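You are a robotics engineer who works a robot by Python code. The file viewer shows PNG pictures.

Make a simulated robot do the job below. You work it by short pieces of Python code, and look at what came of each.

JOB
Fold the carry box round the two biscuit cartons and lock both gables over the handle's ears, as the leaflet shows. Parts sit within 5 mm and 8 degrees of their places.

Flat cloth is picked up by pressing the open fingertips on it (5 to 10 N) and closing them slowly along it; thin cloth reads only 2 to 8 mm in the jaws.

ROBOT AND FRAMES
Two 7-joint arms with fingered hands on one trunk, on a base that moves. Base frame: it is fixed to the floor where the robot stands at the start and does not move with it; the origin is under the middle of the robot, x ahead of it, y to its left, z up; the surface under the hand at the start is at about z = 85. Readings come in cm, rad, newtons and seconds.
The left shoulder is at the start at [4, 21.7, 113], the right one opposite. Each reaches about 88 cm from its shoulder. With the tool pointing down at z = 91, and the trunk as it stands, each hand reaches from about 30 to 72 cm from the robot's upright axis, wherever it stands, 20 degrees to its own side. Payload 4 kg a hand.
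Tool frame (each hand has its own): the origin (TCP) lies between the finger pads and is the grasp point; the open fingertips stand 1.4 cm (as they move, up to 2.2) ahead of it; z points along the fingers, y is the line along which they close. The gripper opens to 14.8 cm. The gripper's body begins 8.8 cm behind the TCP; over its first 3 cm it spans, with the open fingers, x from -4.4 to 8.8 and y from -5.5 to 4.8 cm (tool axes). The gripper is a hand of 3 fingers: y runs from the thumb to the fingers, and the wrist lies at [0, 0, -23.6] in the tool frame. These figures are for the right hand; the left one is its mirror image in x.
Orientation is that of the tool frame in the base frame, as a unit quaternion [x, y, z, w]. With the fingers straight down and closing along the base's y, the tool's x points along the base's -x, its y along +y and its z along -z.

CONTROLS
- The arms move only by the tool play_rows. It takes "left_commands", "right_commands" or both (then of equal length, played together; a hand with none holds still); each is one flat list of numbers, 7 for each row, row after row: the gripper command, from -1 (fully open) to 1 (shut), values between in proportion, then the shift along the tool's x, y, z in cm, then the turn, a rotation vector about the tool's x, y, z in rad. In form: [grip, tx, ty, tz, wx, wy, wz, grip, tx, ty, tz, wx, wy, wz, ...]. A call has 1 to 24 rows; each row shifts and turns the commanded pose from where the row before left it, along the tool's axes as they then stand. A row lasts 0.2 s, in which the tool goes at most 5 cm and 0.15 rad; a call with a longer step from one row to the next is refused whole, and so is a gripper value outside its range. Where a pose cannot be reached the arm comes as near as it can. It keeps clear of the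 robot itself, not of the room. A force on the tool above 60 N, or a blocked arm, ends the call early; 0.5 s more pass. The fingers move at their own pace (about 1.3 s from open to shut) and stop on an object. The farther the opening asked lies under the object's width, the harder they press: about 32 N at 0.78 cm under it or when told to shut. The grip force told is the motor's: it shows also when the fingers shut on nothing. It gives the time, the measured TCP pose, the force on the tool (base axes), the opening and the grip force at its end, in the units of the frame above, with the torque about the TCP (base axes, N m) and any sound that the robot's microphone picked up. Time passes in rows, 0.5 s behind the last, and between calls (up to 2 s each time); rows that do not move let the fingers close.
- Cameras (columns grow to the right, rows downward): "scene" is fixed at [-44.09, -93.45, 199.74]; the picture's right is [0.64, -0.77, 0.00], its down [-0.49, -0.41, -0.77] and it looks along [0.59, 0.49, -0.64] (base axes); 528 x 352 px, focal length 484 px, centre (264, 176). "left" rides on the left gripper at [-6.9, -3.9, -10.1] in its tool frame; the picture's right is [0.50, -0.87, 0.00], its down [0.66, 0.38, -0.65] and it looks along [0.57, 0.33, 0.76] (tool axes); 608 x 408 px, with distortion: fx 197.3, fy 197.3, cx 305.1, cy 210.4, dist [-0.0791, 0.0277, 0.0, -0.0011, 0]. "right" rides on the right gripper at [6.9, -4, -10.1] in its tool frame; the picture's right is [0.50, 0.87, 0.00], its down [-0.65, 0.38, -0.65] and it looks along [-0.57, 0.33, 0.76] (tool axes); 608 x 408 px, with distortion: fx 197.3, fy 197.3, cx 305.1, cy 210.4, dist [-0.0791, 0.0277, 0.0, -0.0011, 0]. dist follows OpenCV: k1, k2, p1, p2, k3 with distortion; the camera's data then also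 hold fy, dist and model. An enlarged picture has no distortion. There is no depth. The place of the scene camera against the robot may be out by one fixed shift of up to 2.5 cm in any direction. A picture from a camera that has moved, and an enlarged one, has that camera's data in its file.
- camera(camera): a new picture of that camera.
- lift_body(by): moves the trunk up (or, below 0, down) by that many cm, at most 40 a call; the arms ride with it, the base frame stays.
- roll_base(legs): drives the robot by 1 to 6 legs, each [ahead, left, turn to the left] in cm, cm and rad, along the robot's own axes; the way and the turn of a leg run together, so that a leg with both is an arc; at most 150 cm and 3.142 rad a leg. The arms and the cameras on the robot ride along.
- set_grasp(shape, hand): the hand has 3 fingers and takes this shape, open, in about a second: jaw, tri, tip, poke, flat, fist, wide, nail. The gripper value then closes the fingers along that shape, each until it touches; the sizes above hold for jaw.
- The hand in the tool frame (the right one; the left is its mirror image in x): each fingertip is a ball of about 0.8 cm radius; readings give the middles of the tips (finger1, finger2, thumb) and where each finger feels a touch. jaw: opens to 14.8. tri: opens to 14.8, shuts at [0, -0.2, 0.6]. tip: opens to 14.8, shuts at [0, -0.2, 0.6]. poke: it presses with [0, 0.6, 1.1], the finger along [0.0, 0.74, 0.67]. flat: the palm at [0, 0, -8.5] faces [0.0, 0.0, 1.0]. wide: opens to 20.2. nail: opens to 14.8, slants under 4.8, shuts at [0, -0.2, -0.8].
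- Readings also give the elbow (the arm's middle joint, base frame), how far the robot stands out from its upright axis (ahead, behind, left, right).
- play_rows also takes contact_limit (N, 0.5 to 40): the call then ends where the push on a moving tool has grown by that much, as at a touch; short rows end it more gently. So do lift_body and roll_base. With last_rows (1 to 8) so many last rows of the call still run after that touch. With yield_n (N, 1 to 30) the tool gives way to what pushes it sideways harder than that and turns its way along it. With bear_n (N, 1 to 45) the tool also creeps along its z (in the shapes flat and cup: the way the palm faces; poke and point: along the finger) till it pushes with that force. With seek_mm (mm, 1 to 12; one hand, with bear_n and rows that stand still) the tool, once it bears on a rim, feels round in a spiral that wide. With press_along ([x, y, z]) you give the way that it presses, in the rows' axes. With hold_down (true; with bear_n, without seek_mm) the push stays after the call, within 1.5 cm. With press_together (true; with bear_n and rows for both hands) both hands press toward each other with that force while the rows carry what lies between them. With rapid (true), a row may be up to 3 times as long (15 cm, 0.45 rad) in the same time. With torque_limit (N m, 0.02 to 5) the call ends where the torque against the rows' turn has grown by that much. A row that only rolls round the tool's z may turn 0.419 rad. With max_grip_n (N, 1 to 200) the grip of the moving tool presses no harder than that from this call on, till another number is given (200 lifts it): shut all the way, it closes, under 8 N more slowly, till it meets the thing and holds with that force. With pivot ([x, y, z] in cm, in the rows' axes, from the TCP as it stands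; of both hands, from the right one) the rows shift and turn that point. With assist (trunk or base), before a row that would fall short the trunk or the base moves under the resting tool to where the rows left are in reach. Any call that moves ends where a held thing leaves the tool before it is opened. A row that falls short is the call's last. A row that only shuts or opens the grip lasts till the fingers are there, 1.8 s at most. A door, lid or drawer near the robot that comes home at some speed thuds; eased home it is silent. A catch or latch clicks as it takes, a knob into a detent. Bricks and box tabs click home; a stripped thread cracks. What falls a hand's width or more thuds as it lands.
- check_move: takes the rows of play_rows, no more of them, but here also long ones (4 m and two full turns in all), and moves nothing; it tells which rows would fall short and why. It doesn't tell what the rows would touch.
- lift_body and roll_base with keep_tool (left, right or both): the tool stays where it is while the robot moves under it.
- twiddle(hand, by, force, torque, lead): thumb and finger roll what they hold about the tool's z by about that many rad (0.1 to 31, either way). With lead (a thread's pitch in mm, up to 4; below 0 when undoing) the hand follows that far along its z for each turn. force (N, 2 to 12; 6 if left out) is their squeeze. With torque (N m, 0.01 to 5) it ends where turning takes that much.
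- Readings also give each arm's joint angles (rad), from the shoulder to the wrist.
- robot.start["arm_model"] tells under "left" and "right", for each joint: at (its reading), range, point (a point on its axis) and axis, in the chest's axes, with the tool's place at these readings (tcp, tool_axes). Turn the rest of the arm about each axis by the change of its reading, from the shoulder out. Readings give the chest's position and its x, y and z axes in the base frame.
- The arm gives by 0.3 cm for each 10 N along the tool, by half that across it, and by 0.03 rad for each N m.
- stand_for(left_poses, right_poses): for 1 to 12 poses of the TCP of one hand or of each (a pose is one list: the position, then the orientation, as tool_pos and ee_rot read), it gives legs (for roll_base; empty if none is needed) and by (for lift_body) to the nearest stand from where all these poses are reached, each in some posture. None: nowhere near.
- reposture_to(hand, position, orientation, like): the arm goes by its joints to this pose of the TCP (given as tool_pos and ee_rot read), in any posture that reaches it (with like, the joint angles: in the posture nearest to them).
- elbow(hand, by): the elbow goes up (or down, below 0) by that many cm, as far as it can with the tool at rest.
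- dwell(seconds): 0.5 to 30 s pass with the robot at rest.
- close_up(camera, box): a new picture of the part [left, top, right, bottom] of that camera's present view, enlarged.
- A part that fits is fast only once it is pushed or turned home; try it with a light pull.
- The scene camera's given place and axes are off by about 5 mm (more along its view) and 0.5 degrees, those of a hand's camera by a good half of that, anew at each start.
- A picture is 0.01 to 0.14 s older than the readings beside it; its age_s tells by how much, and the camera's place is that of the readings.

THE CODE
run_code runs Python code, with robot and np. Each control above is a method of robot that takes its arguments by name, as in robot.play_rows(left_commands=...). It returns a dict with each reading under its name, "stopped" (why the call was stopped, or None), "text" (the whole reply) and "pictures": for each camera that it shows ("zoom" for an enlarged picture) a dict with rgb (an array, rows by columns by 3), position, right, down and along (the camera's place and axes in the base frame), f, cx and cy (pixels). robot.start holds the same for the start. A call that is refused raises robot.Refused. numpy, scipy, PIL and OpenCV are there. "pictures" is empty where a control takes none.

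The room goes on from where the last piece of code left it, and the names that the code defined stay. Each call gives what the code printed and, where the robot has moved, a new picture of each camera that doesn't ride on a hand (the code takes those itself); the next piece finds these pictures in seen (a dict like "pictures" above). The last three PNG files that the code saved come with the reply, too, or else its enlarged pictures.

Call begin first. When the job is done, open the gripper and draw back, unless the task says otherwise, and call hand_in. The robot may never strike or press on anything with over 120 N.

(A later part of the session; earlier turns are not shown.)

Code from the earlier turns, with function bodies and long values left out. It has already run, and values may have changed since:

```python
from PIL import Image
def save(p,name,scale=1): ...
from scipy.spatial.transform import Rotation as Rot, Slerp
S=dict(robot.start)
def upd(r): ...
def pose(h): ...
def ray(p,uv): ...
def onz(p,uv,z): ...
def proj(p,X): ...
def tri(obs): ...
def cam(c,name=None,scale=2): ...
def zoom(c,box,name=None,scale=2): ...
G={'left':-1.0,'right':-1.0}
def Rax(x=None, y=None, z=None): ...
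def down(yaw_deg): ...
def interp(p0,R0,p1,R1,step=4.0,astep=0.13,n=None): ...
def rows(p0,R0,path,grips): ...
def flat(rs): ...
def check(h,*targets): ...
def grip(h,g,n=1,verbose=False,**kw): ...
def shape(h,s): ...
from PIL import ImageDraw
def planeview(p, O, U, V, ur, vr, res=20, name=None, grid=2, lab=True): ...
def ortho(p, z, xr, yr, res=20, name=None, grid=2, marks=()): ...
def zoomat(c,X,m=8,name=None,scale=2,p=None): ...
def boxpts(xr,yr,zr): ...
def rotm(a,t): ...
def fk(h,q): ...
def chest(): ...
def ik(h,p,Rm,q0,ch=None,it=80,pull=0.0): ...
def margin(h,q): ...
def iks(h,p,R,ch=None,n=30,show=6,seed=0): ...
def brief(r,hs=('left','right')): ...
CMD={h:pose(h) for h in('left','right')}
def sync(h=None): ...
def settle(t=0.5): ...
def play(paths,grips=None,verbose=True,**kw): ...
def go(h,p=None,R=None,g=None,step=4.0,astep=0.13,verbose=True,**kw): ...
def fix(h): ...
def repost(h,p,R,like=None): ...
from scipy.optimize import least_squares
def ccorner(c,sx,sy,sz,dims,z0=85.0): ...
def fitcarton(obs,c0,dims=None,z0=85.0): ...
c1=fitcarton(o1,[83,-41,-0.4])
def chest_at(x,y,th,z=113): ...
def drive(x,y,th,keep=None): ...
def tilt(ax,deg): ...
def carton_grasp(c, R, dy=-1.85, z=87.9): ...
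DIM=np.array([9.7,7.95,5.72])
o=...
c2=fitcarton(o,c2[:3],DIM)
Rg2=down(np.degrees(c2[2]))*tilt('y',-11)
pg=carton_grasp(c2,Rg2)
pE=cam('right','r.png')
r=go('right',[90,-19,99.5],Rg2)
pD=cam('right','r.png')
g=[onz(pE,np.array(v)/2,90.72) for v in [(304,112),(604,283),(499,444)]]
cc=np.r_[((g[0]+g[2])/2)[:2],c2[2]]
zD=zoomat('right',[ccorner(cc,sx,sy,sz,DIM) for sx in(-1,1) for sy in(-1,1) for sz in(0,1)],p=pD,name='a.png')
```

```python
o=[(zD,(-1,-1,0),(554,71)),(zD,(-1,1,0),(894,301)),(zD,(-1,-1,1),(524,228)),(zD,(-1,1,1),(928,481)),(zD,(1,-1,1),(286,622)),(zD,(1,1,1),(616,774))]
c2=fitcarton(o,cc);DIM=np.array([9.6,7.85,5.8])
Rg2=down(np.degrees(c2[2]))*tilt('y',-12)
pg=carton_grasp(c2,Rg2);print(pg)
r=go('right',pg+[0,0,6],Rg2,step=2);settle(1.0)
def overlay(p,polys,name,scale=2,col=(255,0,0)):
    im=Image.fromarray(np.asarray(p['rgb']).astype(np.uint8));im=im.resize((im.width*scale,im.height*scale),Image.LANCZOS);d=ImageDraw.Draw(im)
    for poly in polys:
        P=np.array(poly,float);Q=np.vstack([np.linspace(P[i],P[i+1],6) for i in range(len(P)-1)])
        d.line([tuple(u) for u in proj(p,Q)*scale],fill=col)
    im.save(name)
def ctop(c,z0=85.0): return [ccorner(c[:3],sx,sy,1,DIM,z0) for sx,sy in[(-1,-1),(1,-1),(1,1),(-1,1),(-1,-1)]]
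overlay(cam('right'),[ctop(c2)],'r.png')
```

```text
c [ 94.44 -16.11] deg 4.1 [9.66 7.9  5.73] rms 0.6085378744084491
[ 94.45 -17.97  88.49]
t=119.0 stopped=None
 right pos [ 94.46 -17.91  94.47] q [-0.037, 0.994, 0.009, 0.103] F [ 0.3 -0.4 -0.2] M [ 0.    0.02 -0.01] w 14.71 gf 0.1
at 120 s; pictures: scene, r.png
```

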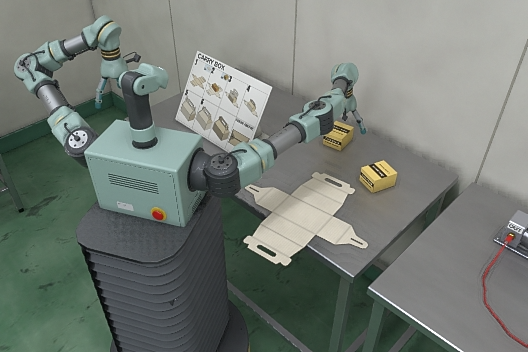

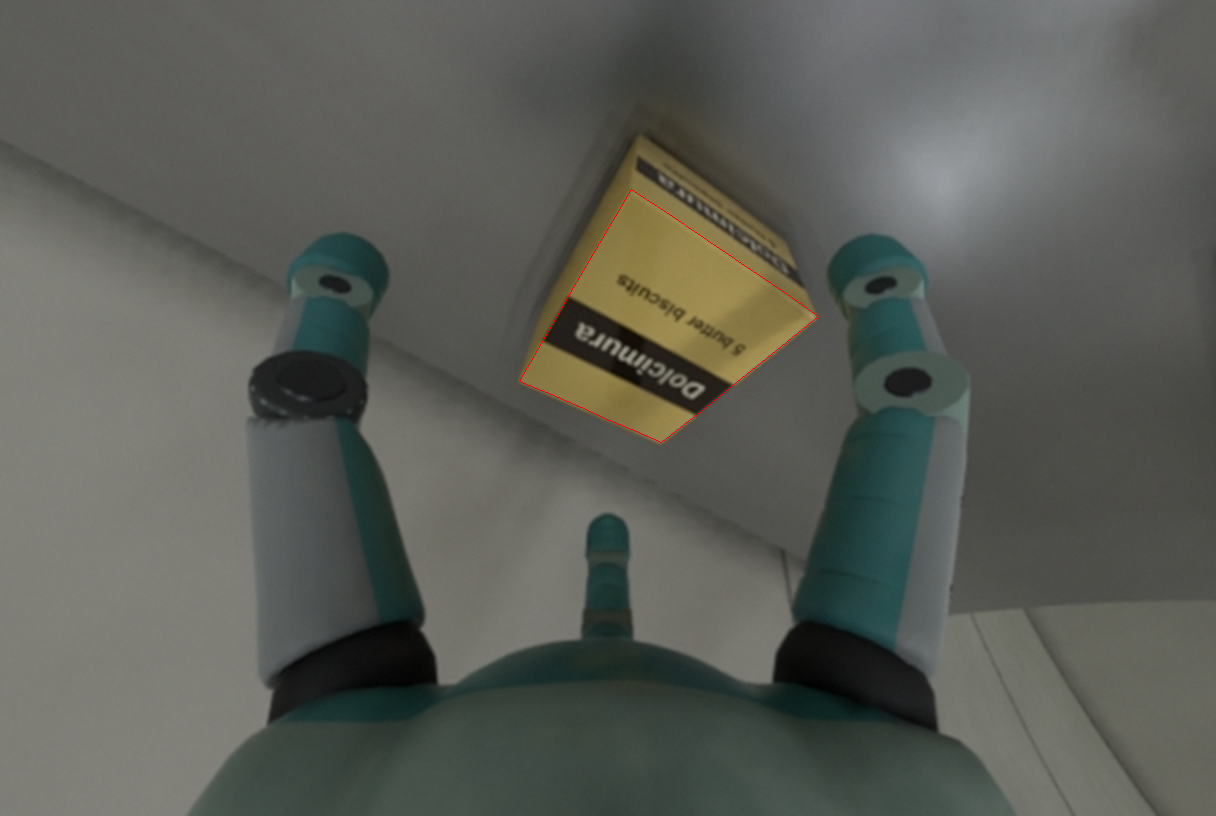

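```python
r=go('right',pg,Rg2,step=0.5,contact_limit=4)
if not r['bad']:
    overlay(cam('right'),[ctop(c2)],'a.png')
    r=grip('right',1,verbose=True,max_grip_n=10)
    r=grip('right',1,n=3,verbose=True)
overlay(cam('right'),[ctop(c2)],'r.png')
```

```text
t=123.0 stopped=None
 right pos [ 94.46 -17.74  88.44] q [-0.037, 0.994, 0.009, 0.103] F [0.8 0.  0.3] M [-0.04  0.02  0.02] w 14.71 gf 0.0
t=128.2 stopped=None
 right pos [ 94.45 -17.7   88.46] q [-0.037, 0.994, 0.009, 0.103] F [0.  0.8 0.2] M [ 0.    0.04 -0.05] w 9.66 gf 10.4
 right_touch: [[5.04, 2.77, 0.66], [-4.8, 2.47, 0.53], None]
[[5.61, 2.79, 0.63], [-5.32, 2.51, 0.66], [0.0, -4.99, 0.57]]
t=129.3 stopped=None
 right pos [ 94.45 -17.7   88.46] q [-0.037, 0.994, 0.009, 0.103] F [0.  0.8 0. ] M [ 0.04  0.06 -0.03] w 9.66 gf 10.2
 right_touch: [[5.08, 2.82, 0.7], [-4.76, 2.56, 0.42], None]
[[5.61, 2.79, 0.63], [-5.32, 2.51, 0.66], [0.0, -4.99, 0.57]]
at 130 s; pictures: scene, a.png, r.png
```

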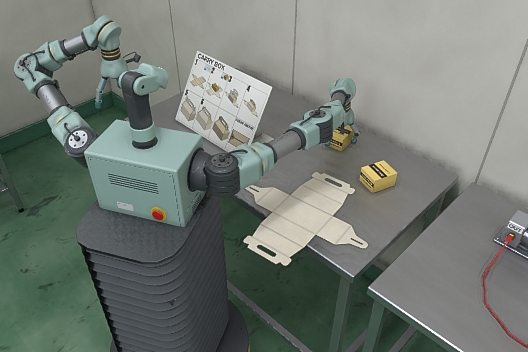

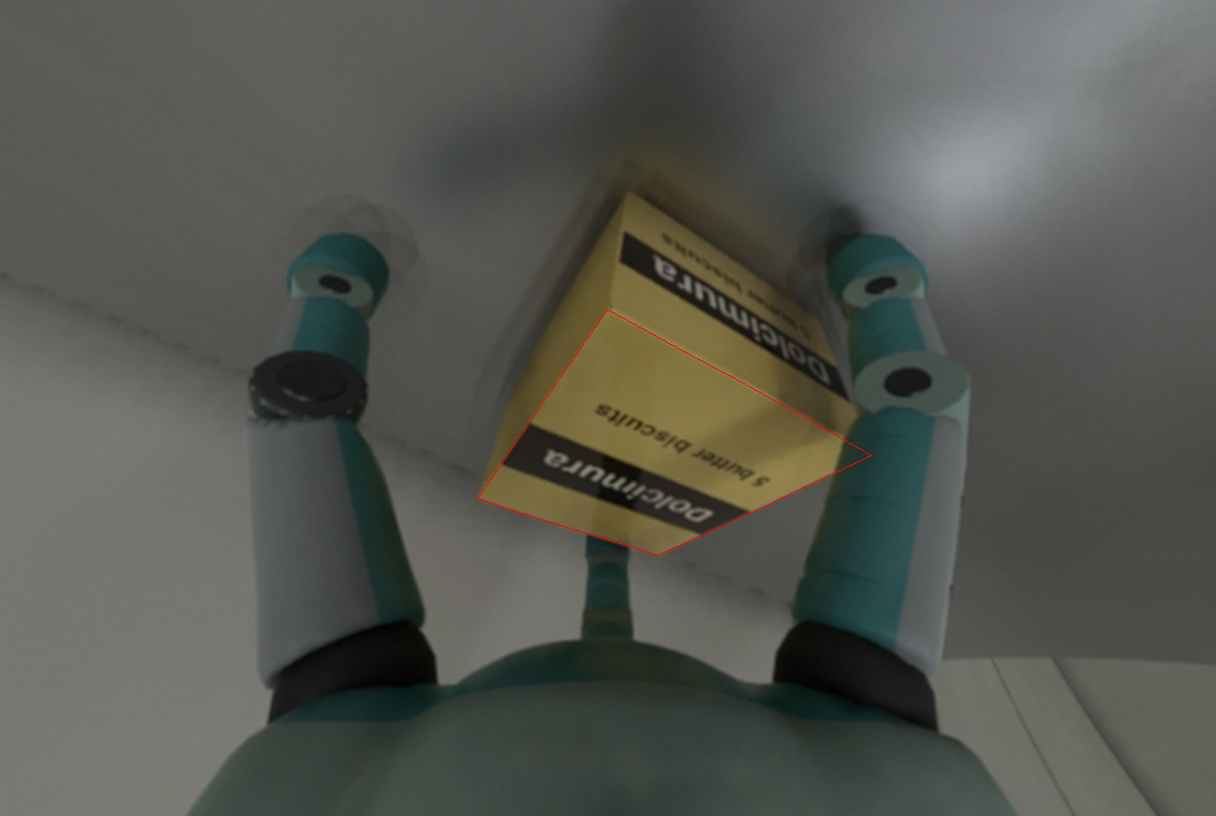

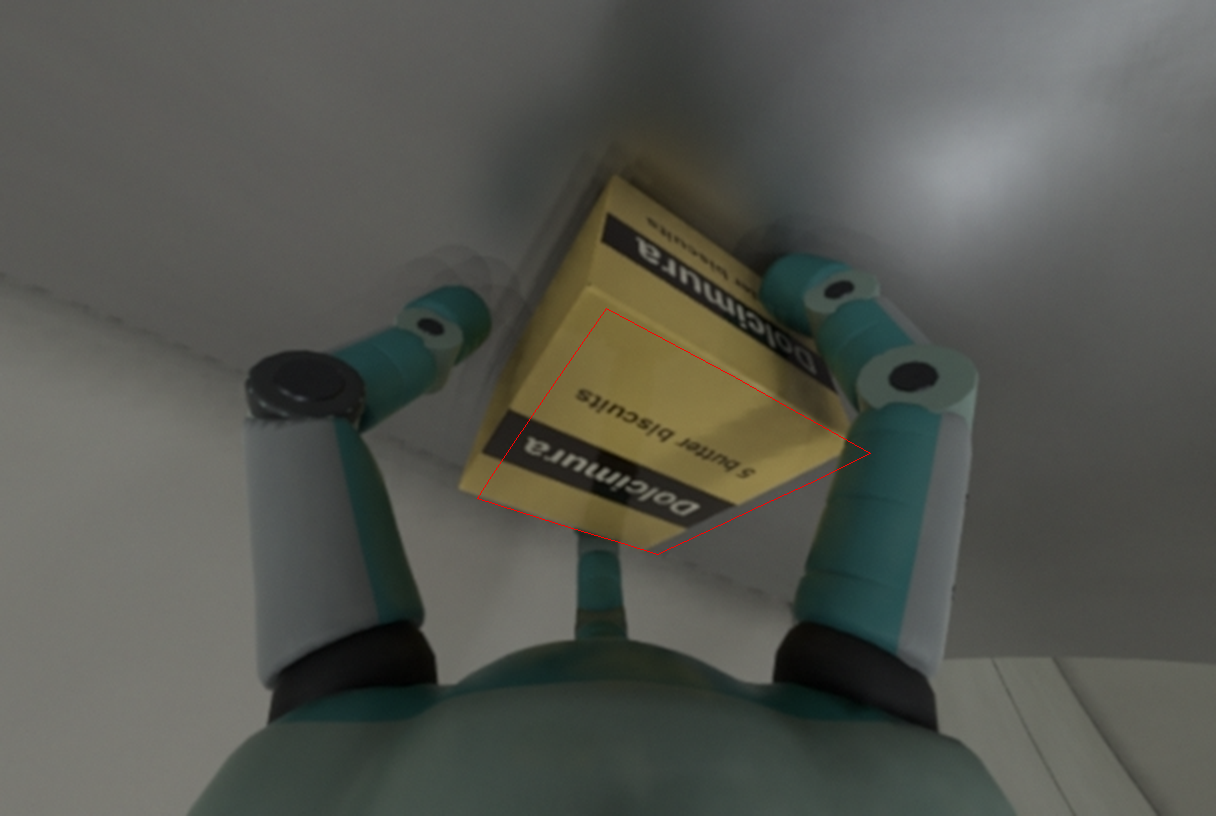

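```python
r=grip('right',-1)
pF=cam('right')
c2=fitcarton([(pF,(-1,-1,0),(616,176)),(pF,(-1,-1,1),(589,286)),(pF,(1,-1,1),(459,488))],c2[:3],DIM)
overlay(pF,[ctop(c2)],'a.png')
pg=carton_grasp(c2,Rg2,dy=-0.5);print(pg)
r=go('right',pg+[0,-0.2,0],Rg2,step=0.5)
r=grip('right',1,verbose=True,max_grip_n=12)
overlay(cam('right'),[ctop(c2)],'r.png')
```

```text
c [ 94.4  -16.74] deg 2.6 [] rms 1.243290764800494
[ 94.29 -17.24  88.49]
t=135.5 stopped=None
 right pos [ 94.07 -17.09  88.41] q [-0.037, 0.994, 0.009, 0.104] F [-0.2 -1.3 -0.2] M [ 0.   -0.01  0.01] w 14.78 gf 0.0
t=139.8 stopped=None
 right pos [ 94.06 -17.1   88.43] q [-0.037, 0.994, 0.009, 0.103] F [ 0.5 -0.2  1.8] M [ 0.    0.11 -0.01] w 9.65 gf 11.7
 right_touch: [[4.7, 2.44, 0.71], [-5.29, 2.8, 0.37], [-0.05, -4.32, 0.6]]
[[5.26, 2.54, 0.53], [-5.69, 2.69, 0.66], [0.03, -4.91, 0.66]]
at 140 s; pictures: scene, a.png, r.png
```

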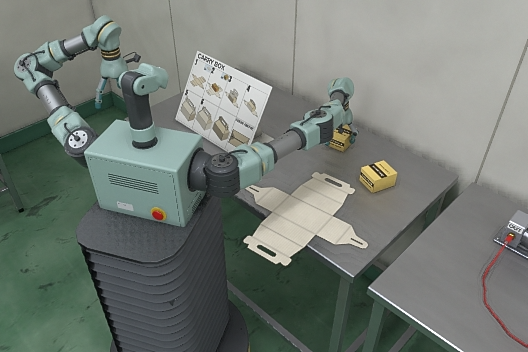

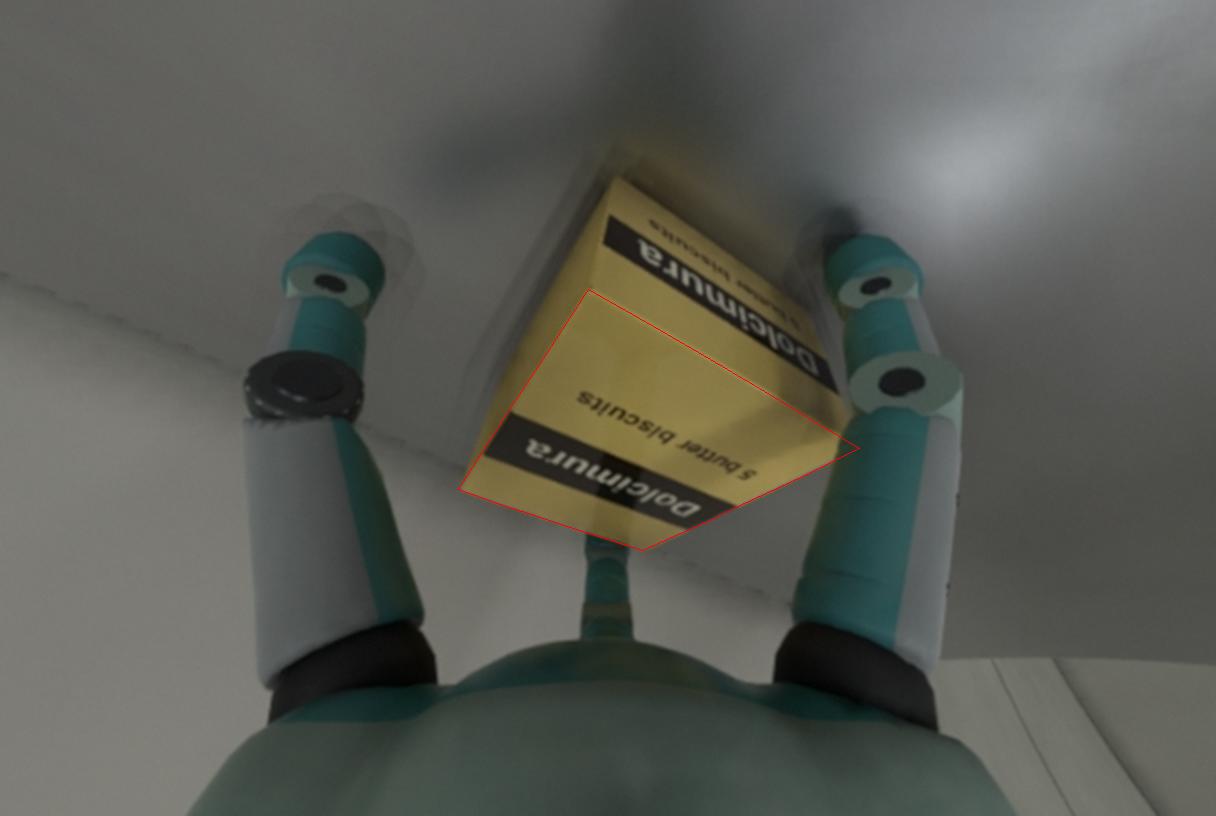

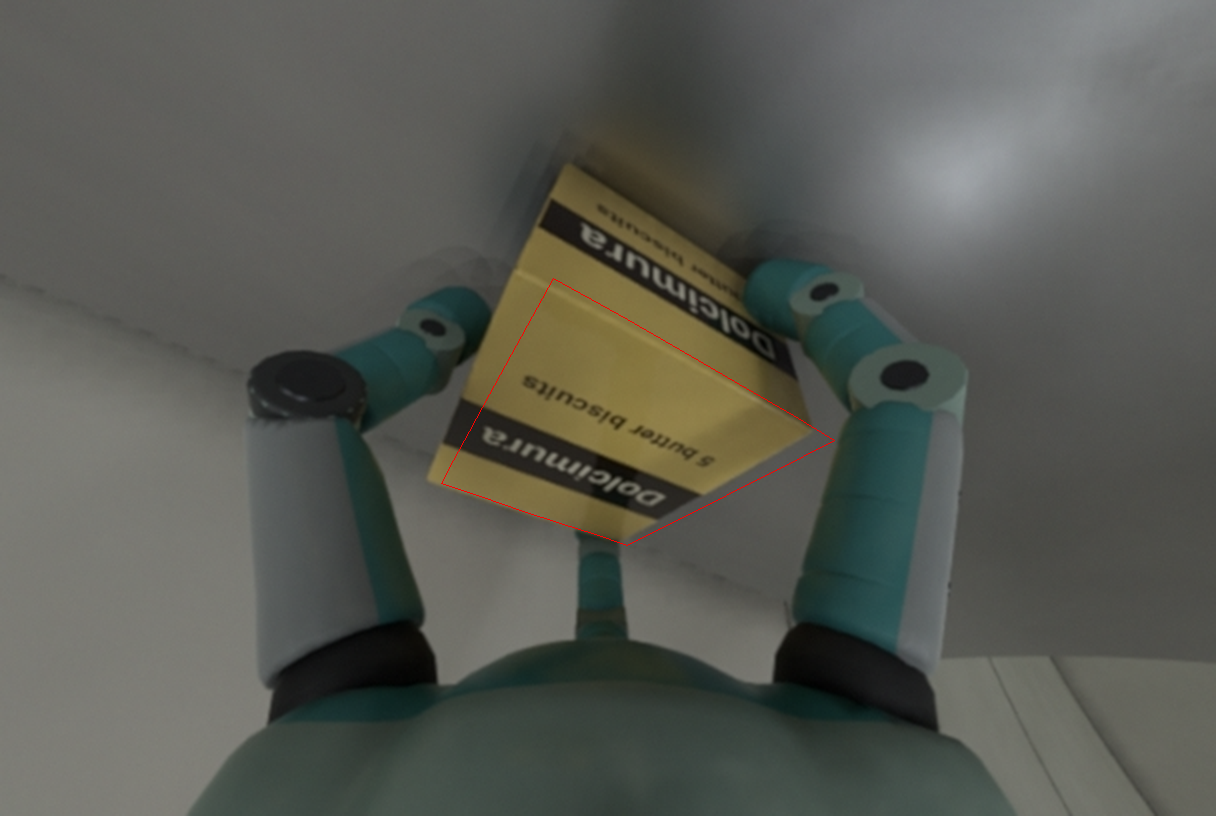

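```python
r=go('right',CMD['right'][0]+[0,0,3],step=0.6);r=settle(1);brief(r,('right',));print(r['right_mean force'])
r=go('right',[72,-26,96],step=2.5);r=settle(1);brief(r,('right',));print(r['right_mean force'])
pF=cam('right','r.png')
```

```text
t=141.3 stopped=None
 right pos [ 94.16 -17.25  91.16] q [-0.037, 0.994, 0.009, 0.103] F [0.2 0.4 0. ] M [-0.02 -0.01 -0.03] w 9.68 gf 12.1
 right_touch: [[4.68, 2.4, 0.78], [-5.13, 2.76, 0.29], [-0.06, -4.25, 0.57]]
t=142.3 stopped=None
 right pos [ 94.18 -17.23  91.19] q [-0.037, 0.994, 0.009, 0.103] F [-0.4 -0.5  0.1] M [0.   0.   0.03] w 9.68 gf 12.0
 right_touch: [[4.67, 2.36, 0.73], [-5.1, 2.79, 0.23], [-0.02, -4.28, 0.59]]
[-0.12, 0.29, -0.51]
t=145.0 stopped=None
 right pos [ 71.86 -25.75  95.93] q [-0.037, 0.994, 0.009, 0.104] F [-0.9 -0.5 -0.9] M [0.01 0.03 0.03] w 9.72 gf 12.2
 right_touch: [[4.69, 2.36, 0.83], [-5.12, 2.78, 0.34], [-0.09, -4.22, 0.6]]
t=146.0 stopped=None
 right pos [ 71.83 -25.78  95.94] q [-0.037, 0.994, 0.009, 0.104] F [-0.1 -0.6 -0.5] M [ 0.    0.   -0.04] w 9.72 gf 11.6
 right_touch: [[4.74, 2.52, 0.78], [-5.07, 2.77, 0.46], [-0.07, -4.24, 0.72]]
[-0.05, 0.12, -0.85]
at 146 s; pictures: scene, r.png
```

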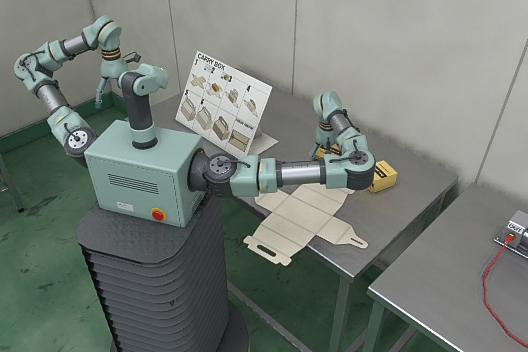

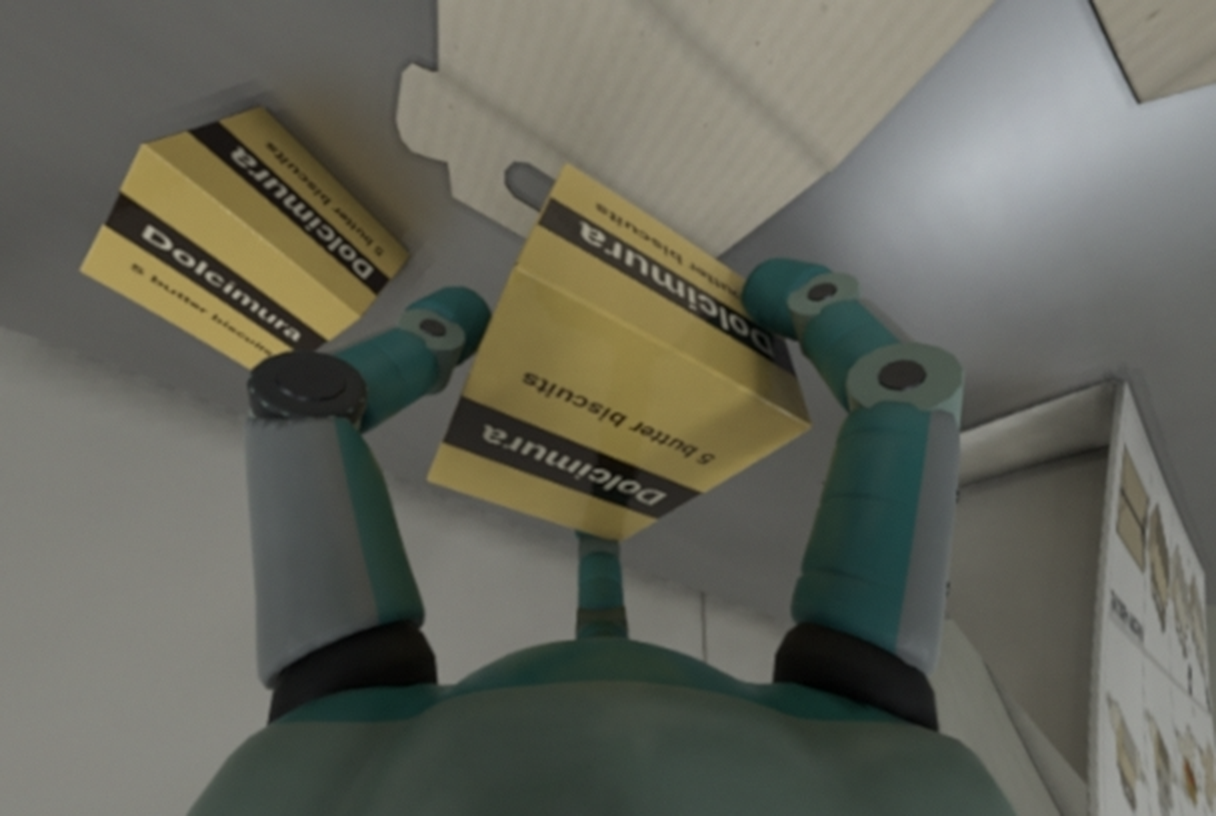

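```python
r=drive(-1,-1,0.398)
r=go('right',[52.1,-25.9,92],Rg2,step=2);settle()
pF=cam('right','r.png')
zF=zoom('right',[190,50,450,290],'a.png')
```

```text
t=148.2 stopped=None
 left pos [ 20.38  37.87 111.85] q [-0.198, 0.98, 0.002, -0.001] F [ 0.3 -0.7  0.1] M [ 0.    0.   -0.02] w 14.80 gf 0.0
 right pos [ 56.48 -25.95  95.89] q [-0.037, 0.994, 0.009, 0.103] F [-1.  -0.4 -0.7] M [ 0.01 -0.03 -0.02] w 9.71 gf 11.9
 right_touch: [[4.67, 2.42, 0.75], [-5.04, 2.81, 0.4], [0.05, -4.25, 0.64]]
[-1.07, -1.26, 0.392] [51.4, 27.6, 57.7, 63.6]
t=149.8 stopped=None
 right pos [ 52.26 -25.71  91.94] q [-0.037, 0.994, 0.003, 0.104] F [ 0.   0.1 -1.8] M [0.04 0.01 0.02] w 9.71 gf 12.1
 right_touch: [[4.75, 2.51, 0.74], [-5.03, 2.81, 0.37], [0.01, -4.21, 0.54]]
at 150 s; pictures: scene, r.png, a.png
```

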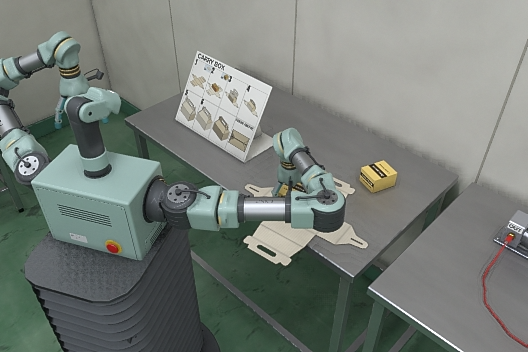

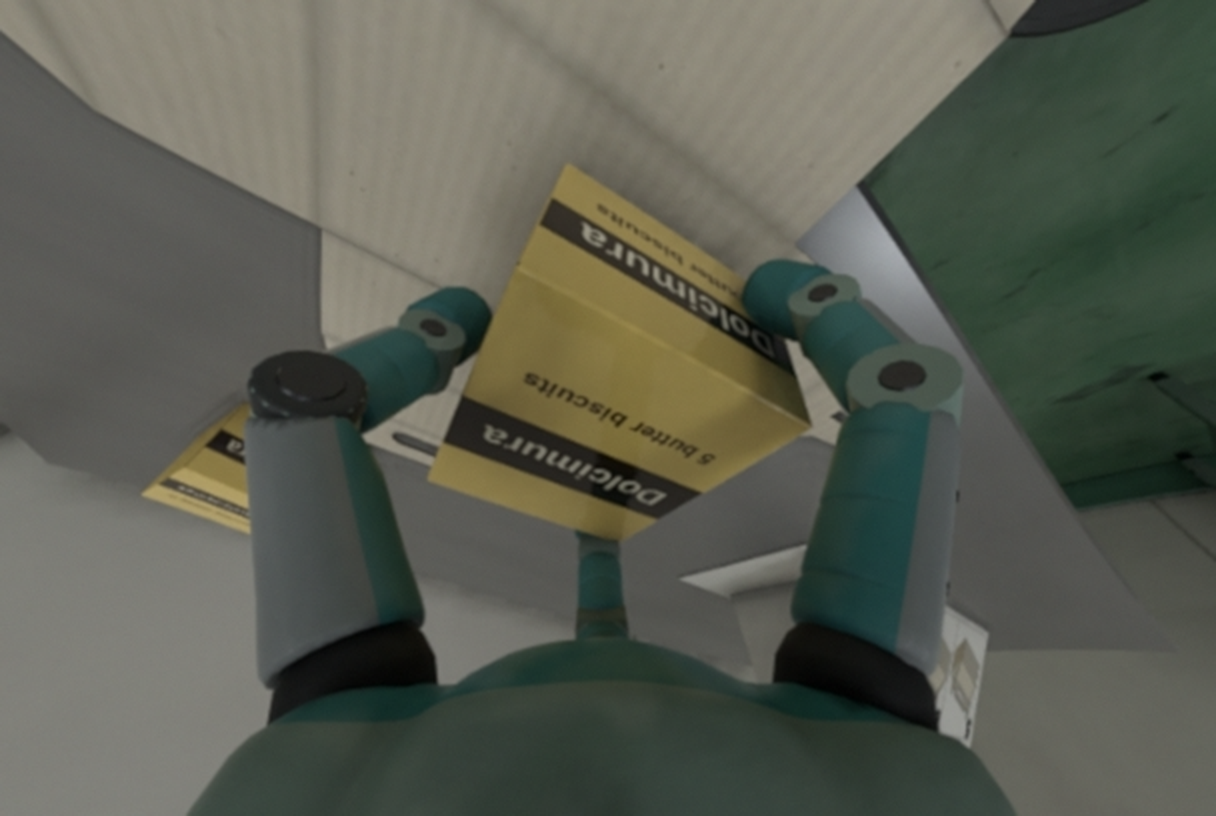

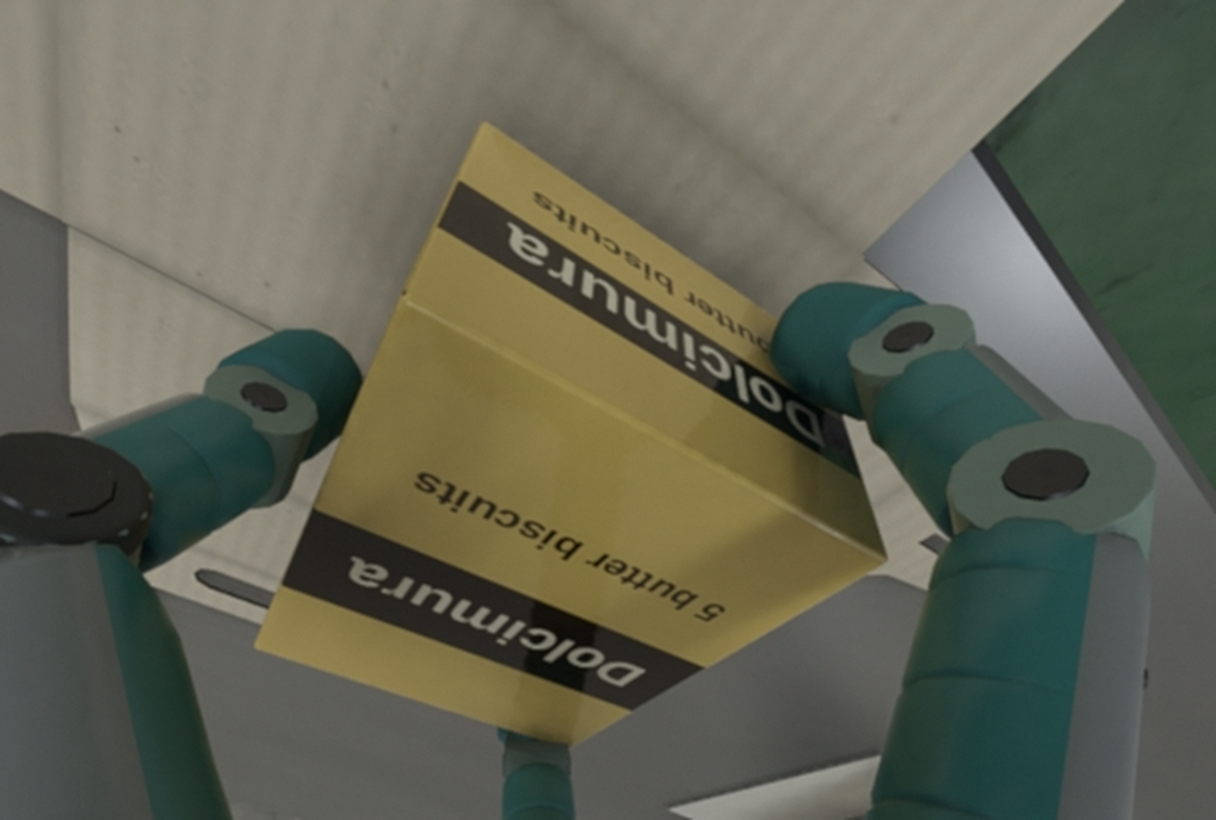

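```python
def fit6(obs,c0,dims):
    def f(x):
        R=Rot.from_rotvec(x[3:6])
        return np.concatenate([proj(p,x[:3]+R.apply([s[0]*dims[0]/2,s[1]*dims[1]/2,s[2]*dims[2]]))[0]-np.array(uv)/2 for p,s,uv in obs])
    s=least_squares(f,list(c0)+[0,0,0]);print('bottom centre',s.x[:3],'rot deg',np.degrees(s.x[3:]),'rms %.2f'%np.sqrt(np.mean(s.fun**2)));return s.x[:3],Rot.from_rotvec(s.x[3:6])
o=[(zF,(-1,-1,0),(485,121)),(zF,(-1,-1,1),(404,299)),(zF,(-1,1,1),(887,559)),(zF,(1,-1,1),(255,647)),(zF,(1,1,1),(574,745))]
for d in ([9.6,7.85,5.8],[9.7,7.95,5.72],[9.65,7.9,5.75]): cb,cR=fit6(o,[52,-26,88.5],d)
DIM=np.array([9.65,7.9,5.75])
print('FR',onz(zF,(67/2,224/2),85.15),'NL',onz(zF,(864/2,256/2),85.15), 'RendF',onz(pF,(96/2,111/2),85.15),'nearwallL',onz(pF,(1008/2,37/2),85.15))
print(pose('right')[0])
```

```text
bottom centre [ 52.64 -25.91  88.35] rot deg [-0.51 -0.63  4.06] rms 1.12
bottom centre [ 52.71 -25.87  88.36] rot deg [-0.6  -0.49  3.95] rms 1.04
bottom centre [ 52.67 -25.89  88.37] rot deg [-0.56 -0.55  4.  ] rms 1.06
FR [ 57.69 -37.9   85.15] NL [ 46.49 -21.44  85.15] RendF [ 57.95 -44.97  85.15] nearwallL [ 39.65 -21.82  85.15]
[ 52.22 -25.72  91.92]
at 150 s; pictures: none, as the robot has not moved
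```

```python
def place_pose(h,cb,cR,tb,tR):
    p,R=pose(h);D=tR*cR.inv();pc,Rc=CMD[h]
    pn=tb+D.apply(p-cb)
    return pn+(pc-p),D*Rc
BC=np.array([52.09,-29.67,85.15]);BA=np.radians(2.5)
tb=BC+Rot.from_euler('z',BA).apply([0,4.15,0]);print(tb)
pn,Rn=place_pose('right',cb,cR,tb,Rot.from_euler('z',BA))
r=go('right',pn+[0,0,0.8],Rn,step=0.6);settle()
pF=cam('right');zF2=zoom('right',[190,50,450,290],'a.png')
o=[(zF2,s,uv) for _,s,uv in o]
cb,cR=fit6(o,[52,-26,86],DIM)
print(2*proj(zF2,[[57.69,-37.9,85.15],[46.49,-21.44,85.15]]))
```

```text
[ 51.91 -25.52  85.15]
t=152.4 stopped=None
 right pos [ 51.55 -25.4   89.47] q [-0.021, 0.995, 0.006, 0.101] F [ 0.7 -0.2 -1.9] M [0.02 0.01 0.03] w 9.72 gf 12.4
 right_touch: [[4.71, 2.56, 0.76], [-5.14, 2.85, 0.37], [-0.04, -4.31, 0.54]]
bottom centre [ 52.05 -25.43  86.  ] rot deg [ 0.02 -0.44  2.25] rms 1.06
[[ -8.24 297.74]
 [846.07 309.26]]
at 153 s; pictures: scene, a.png
```

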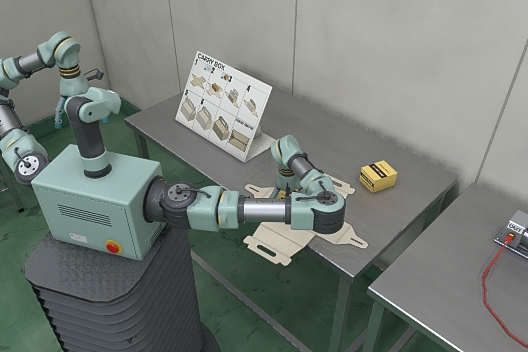

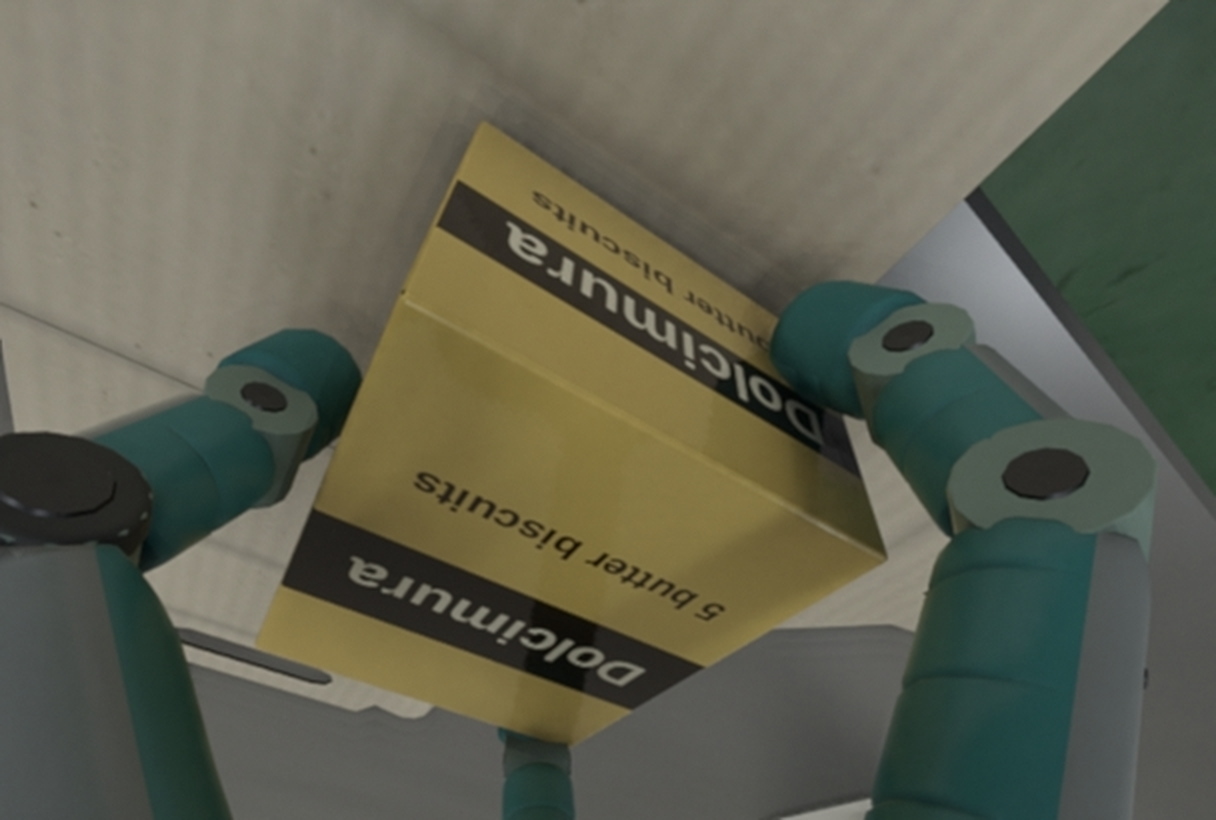

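```python
r=go('right',CMD['right'][0]+[-0.13,-0.08,0])
r=go('right',CMD['right'][0]+[0,0,-1.3],step=0.1,contact_limit=1.5)
r=settle();print(r['right_mean force'],r['right_tool_pos'])
pF=cam('right');cb,cR=fit6([(zoom('right',[190,50,450,290],'a.png'),s,uv) for _,s,uv in o],[52,-26,86],DIM)
```

```text
t=153.4 stopped=None
 right pos [ 51.54 -25.47  89.62] q [-0.021, 0.995, 0.007, 0.101] F [ 1.   0.7 -0.5] M [ 0.04 -0.03 -0.01] w 9.72 gf 12.1
 right_touch: [[4.67, 2.46, 0.79], [-5.05, 2.75, 0.39], [-0.05, -4.29, 0.65]]
t=156.2 stopped=stopped in row 12 (right hand): the force on the tool changed by as much as was asked; the commanded pose now lies on the row's line, as far along as the tool got
 right pos [ 51.49 -25.42  88.67] q [-0.022, 0.995, 0.006, 0.1] F [ 0.5 -0.8 -0.6] M [0.01 0.02 0.  ] w 9.71 gf 12.0
 right_touch: [[4.7, 2.5, 0.7], [-5.1, 2.78, 0.47], [0.0, -4.35, 0.64]]
  ! stopped in row 12 (right hand): the force on the tool changed by as much as was asked; the commanded pose now lies on the row's line, as far along as the tool got
[0.06, -0.12, -0.52] [51.48, -25.42, 88.68]
bottom centre [ 51.85 -25.58  85.03] rot deg [-0.08 -0.26  2.29] rms 1.07
at 157 s; pictures: scene, a.png
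```

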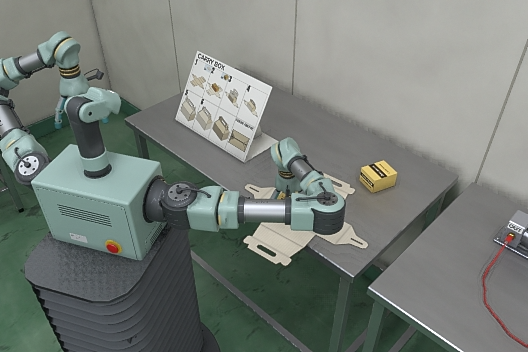

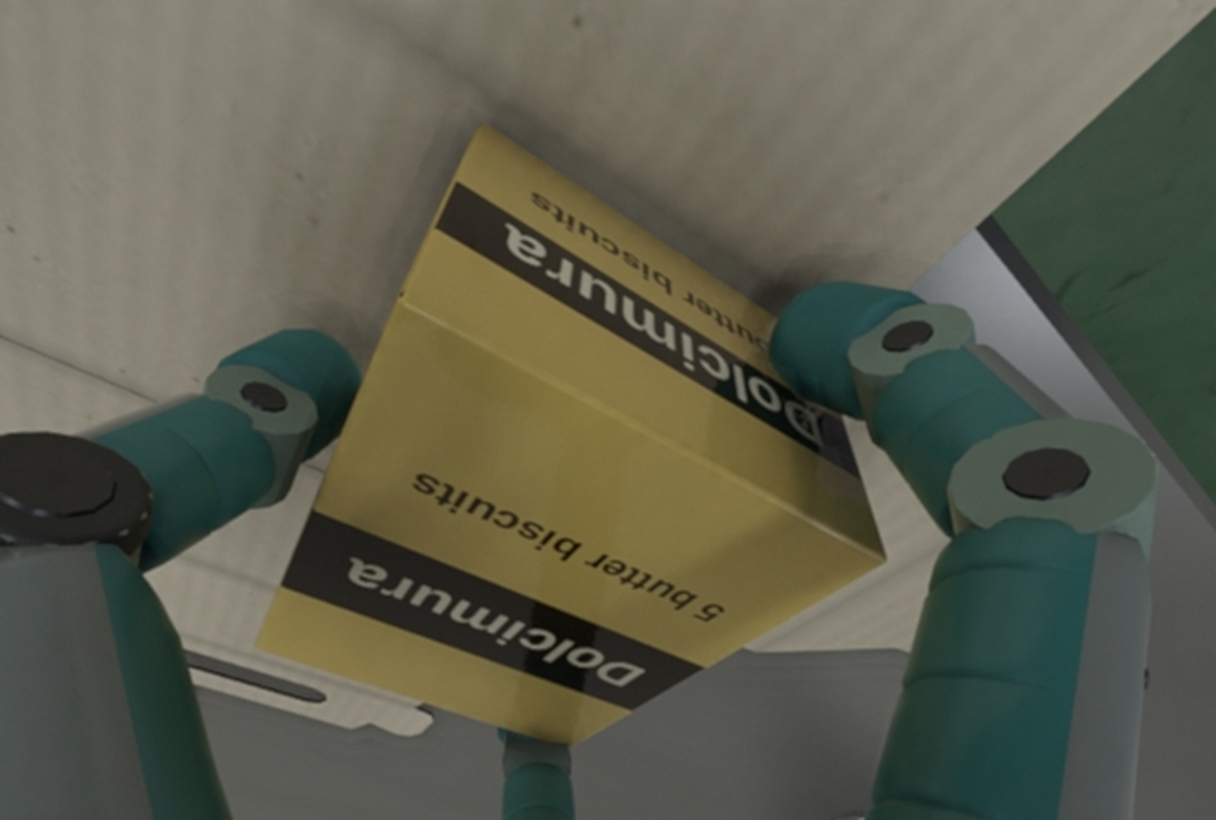

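```python
def release(h,gs):
    G[h]=gs[-1]
    r=upd(robot.play_rows(**{h+'_commands':flat([[g,0,0,0,0,0,0] for g in gs])}));brief(r,(h,));return r
r=release('right',[-0.3,-0.4,-0.5,-0.6,-0.7,-0.8,-0.9,-1])
r=go('right',CMD['right'][0]+[0,0,9],step=1.5)
r=go('right',[52,-27,104],down(0));settle()
pF=cam('right')
zF=zoomat('right',boxpts((45,59),(-40,-20),(85,91)),p=pF,name='a.png')
```

```text
t=160.1 stopped=None
 right pos [ 51.45 -25.43  88.64] q [-0.022, 0.995, 0.006, 0.1] F [ 0.5  0.  -0.6] M [ 0.01 -0.02  0.04] w 14.64 gf 0.0
t=161.9 stopped=None
 right pos [ 51.35 -25.44  97.8 ] q [-0.022, 0.995, 0.008, 0.1] F [0.1 0.7 0.1] M [ 0.   -0.04 -0.02] w 14.71 gf 0.0
t=163.0 stopped=None
 right pos [ 51.94 -27.13 104.17] q [0.0, 1.0, 0.001, 0.0] F [-0.6  0.3 -0.3] M [0.02 0.02 0.01] w 14.71 gf 0.1
at 163 s; pictures: scene, a.png
```

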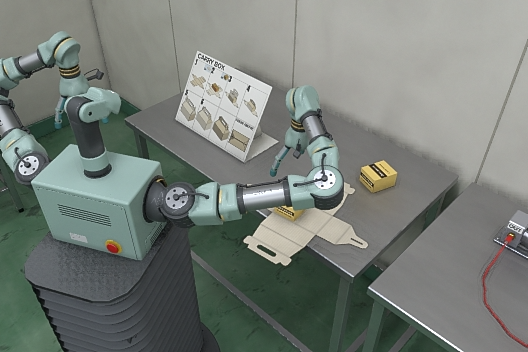

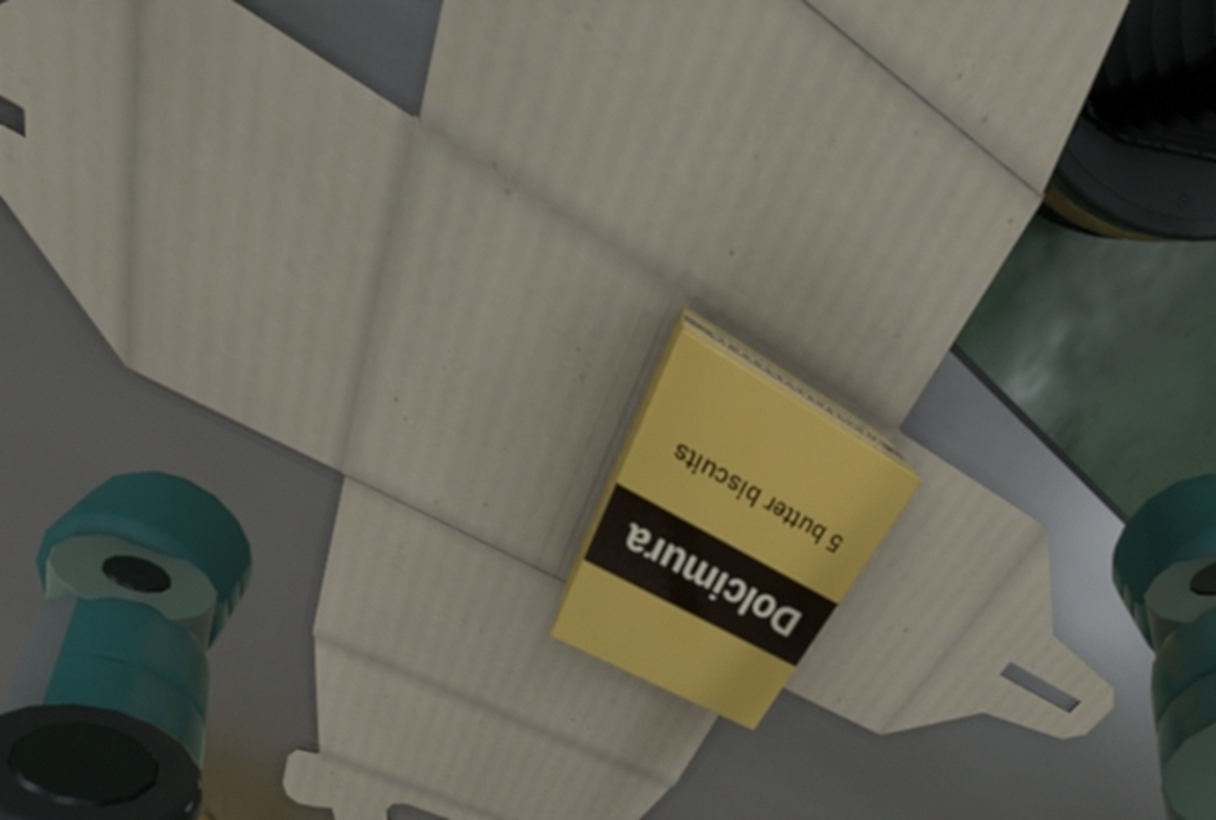

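```python
BM={'NR':(-5.22,-8.48),'FR':(5.22,-8.48),'NL':(-5.22,8.48),'FL':(5.22,8.48),'fwR':(12.2,-8.48),'fwL':(12.2,8.48),'nwR':(-12.2,-8.48),'nwL':(-12.2,8.48),
    'LeN':(-5.22,15.6),'LeF':(5.22,15.6),'ReN':(-5.22,-15.6),'ReF':(5.22,-15.6)}
def B2W(u,v,w=0,B=None):
    B=BOX if B is None else B
    return np.array([B[0]+np.cos(B[2])*u-np.sin(B[2])*v,B[1]+np.sin(B[2])*u+np.cos(B[2])*v,85.15+w])
def W2B(X,B=None):
    B=BOX if B is None else B
    d=np.array(X,float)[:2]-B[:2];return np.array([np.cos(B[2])*d[0]+np.sin(B[2])*d[1],-np.sin(B[2])*d[0]+np.cos(B[2])*d[1],(X[2]-85.15) if len(X)>2 else 0])
def fitbox(p,d):
    f=lambda x:np.concatenate([proj(p,B2W(*BM[k],0,x))[0]-np.array(v)/2 for k,v in d.items()])
    s=least_squares(f,[52,-30,0.04]);print('box',s.x[:2],'deg %.2f'%np.degrees(s.x[2]),'rms %.2f'%np.sqrt(np.mean(s.fun**2)));return s.x
d={'NR':(418,118),'FR':(344,475),'NL':(900,428),'fwR':(314,634),'fwL':(676,785),'LeN':(1045,527),'LeF':(882,734),'ReF':(127,367),'nwL':(1045,195)}
BOX=fitbox(zF,d)
for k,v in d.items(): print(k,W2B(onz(zF,np.array(v)/2,85.15)))
cL=fitcarton([(zF,(-1,-1,0),(684,309)),(zF,(-1,-1,1),(684,325)),(zF,(-1,1,1),(921,479)),(zF,(1,-1,1),(552,637)),(zF,(1,1,1),(754,729))],[52,-25.5,0.04],DIM,85.15);print(W2B(cL[:2]),np.degrees(cL[2]-BOX[2]))
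r=go('right',[62,-38,100],down(-24.8))
r=drive(14,-1,0.392)
Rg1=down(-24.8);pg=carton_grasp(c1,Rg1,dy=-0.5);print(pg)
r=go('right',pg+[0,0,7],Rg1,step=2);settle(1)
pD=cam('right');overlay(pD,[ctop(c1)],'r.png')
zD=zoomat('right',[ccorner(c1,sx,sy,sz,DIM) for sx in(-1,1) for sy in(-1,1) for sz in(0,1)],p=pD,name='a.png')
```

```text
box [ 52.16 -29.67] deg 2.60 rms 0.71
NR [-5.25 -8.45  0.  ]
FR [ 5.27 -8.49  0.  ]
NL [-5.27  8.49  0.  ]
fwR [12.16 -8.41  0.  ]
fwL [12.16  8.53  0.  ]
LeN [-5.12 15.48  0.  ]
LeF [ 5.19 15.64  0.  ]
ReF [  5.18 -15.58   0.  ]
nwL [-12.19   8.44   0.  ]
c [ 51.9  -25.57] deg 2.6 [] rms 0.9429735924255223
[-0.07  4.11  0.  ] -0.024537534234071
t=164.9 stopped=None
 right pos [ 61.86 -38.14 100.13] q [0.212, 0.977, 0.0, -0.001] F [-0.3 -0.4 -1.6] M [0.   0.01 0.01] w 14.71 gf 0.1
t=167.2 stopped=None
 left pos [ 35.78  38.18 111.95] q [-0.196, 0.981, 0.002, 0.001] F [-0.6 -0.1  0.6] M [ 0.01  0.03 -0.03] w 14.80 gf 0.1
 right pos [ 77.1  -37.96 100.21] q [0.217, 0.976, 0.002, 0.0] F [-0.6 -0.5 -0.1] M [-0.01  0.03  0.01] w 14.71 gf 0.1
[14.82, -0.27, 0.391] [52.9, 27.6, 57.6, 65.0]
[ 82.41 -41.23  88.5 ]
t=169.1 stopped=None
 right pos [ 82.28 -41.26  95.52] q [0.216, 0.976, 0.001, 0.0] F [0.7 0.6 0.4] M [ 0.   -0.02  0.  ] w 14.71 gf 0.1
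at 170 s; pictures: scene, r.png, a.png
```

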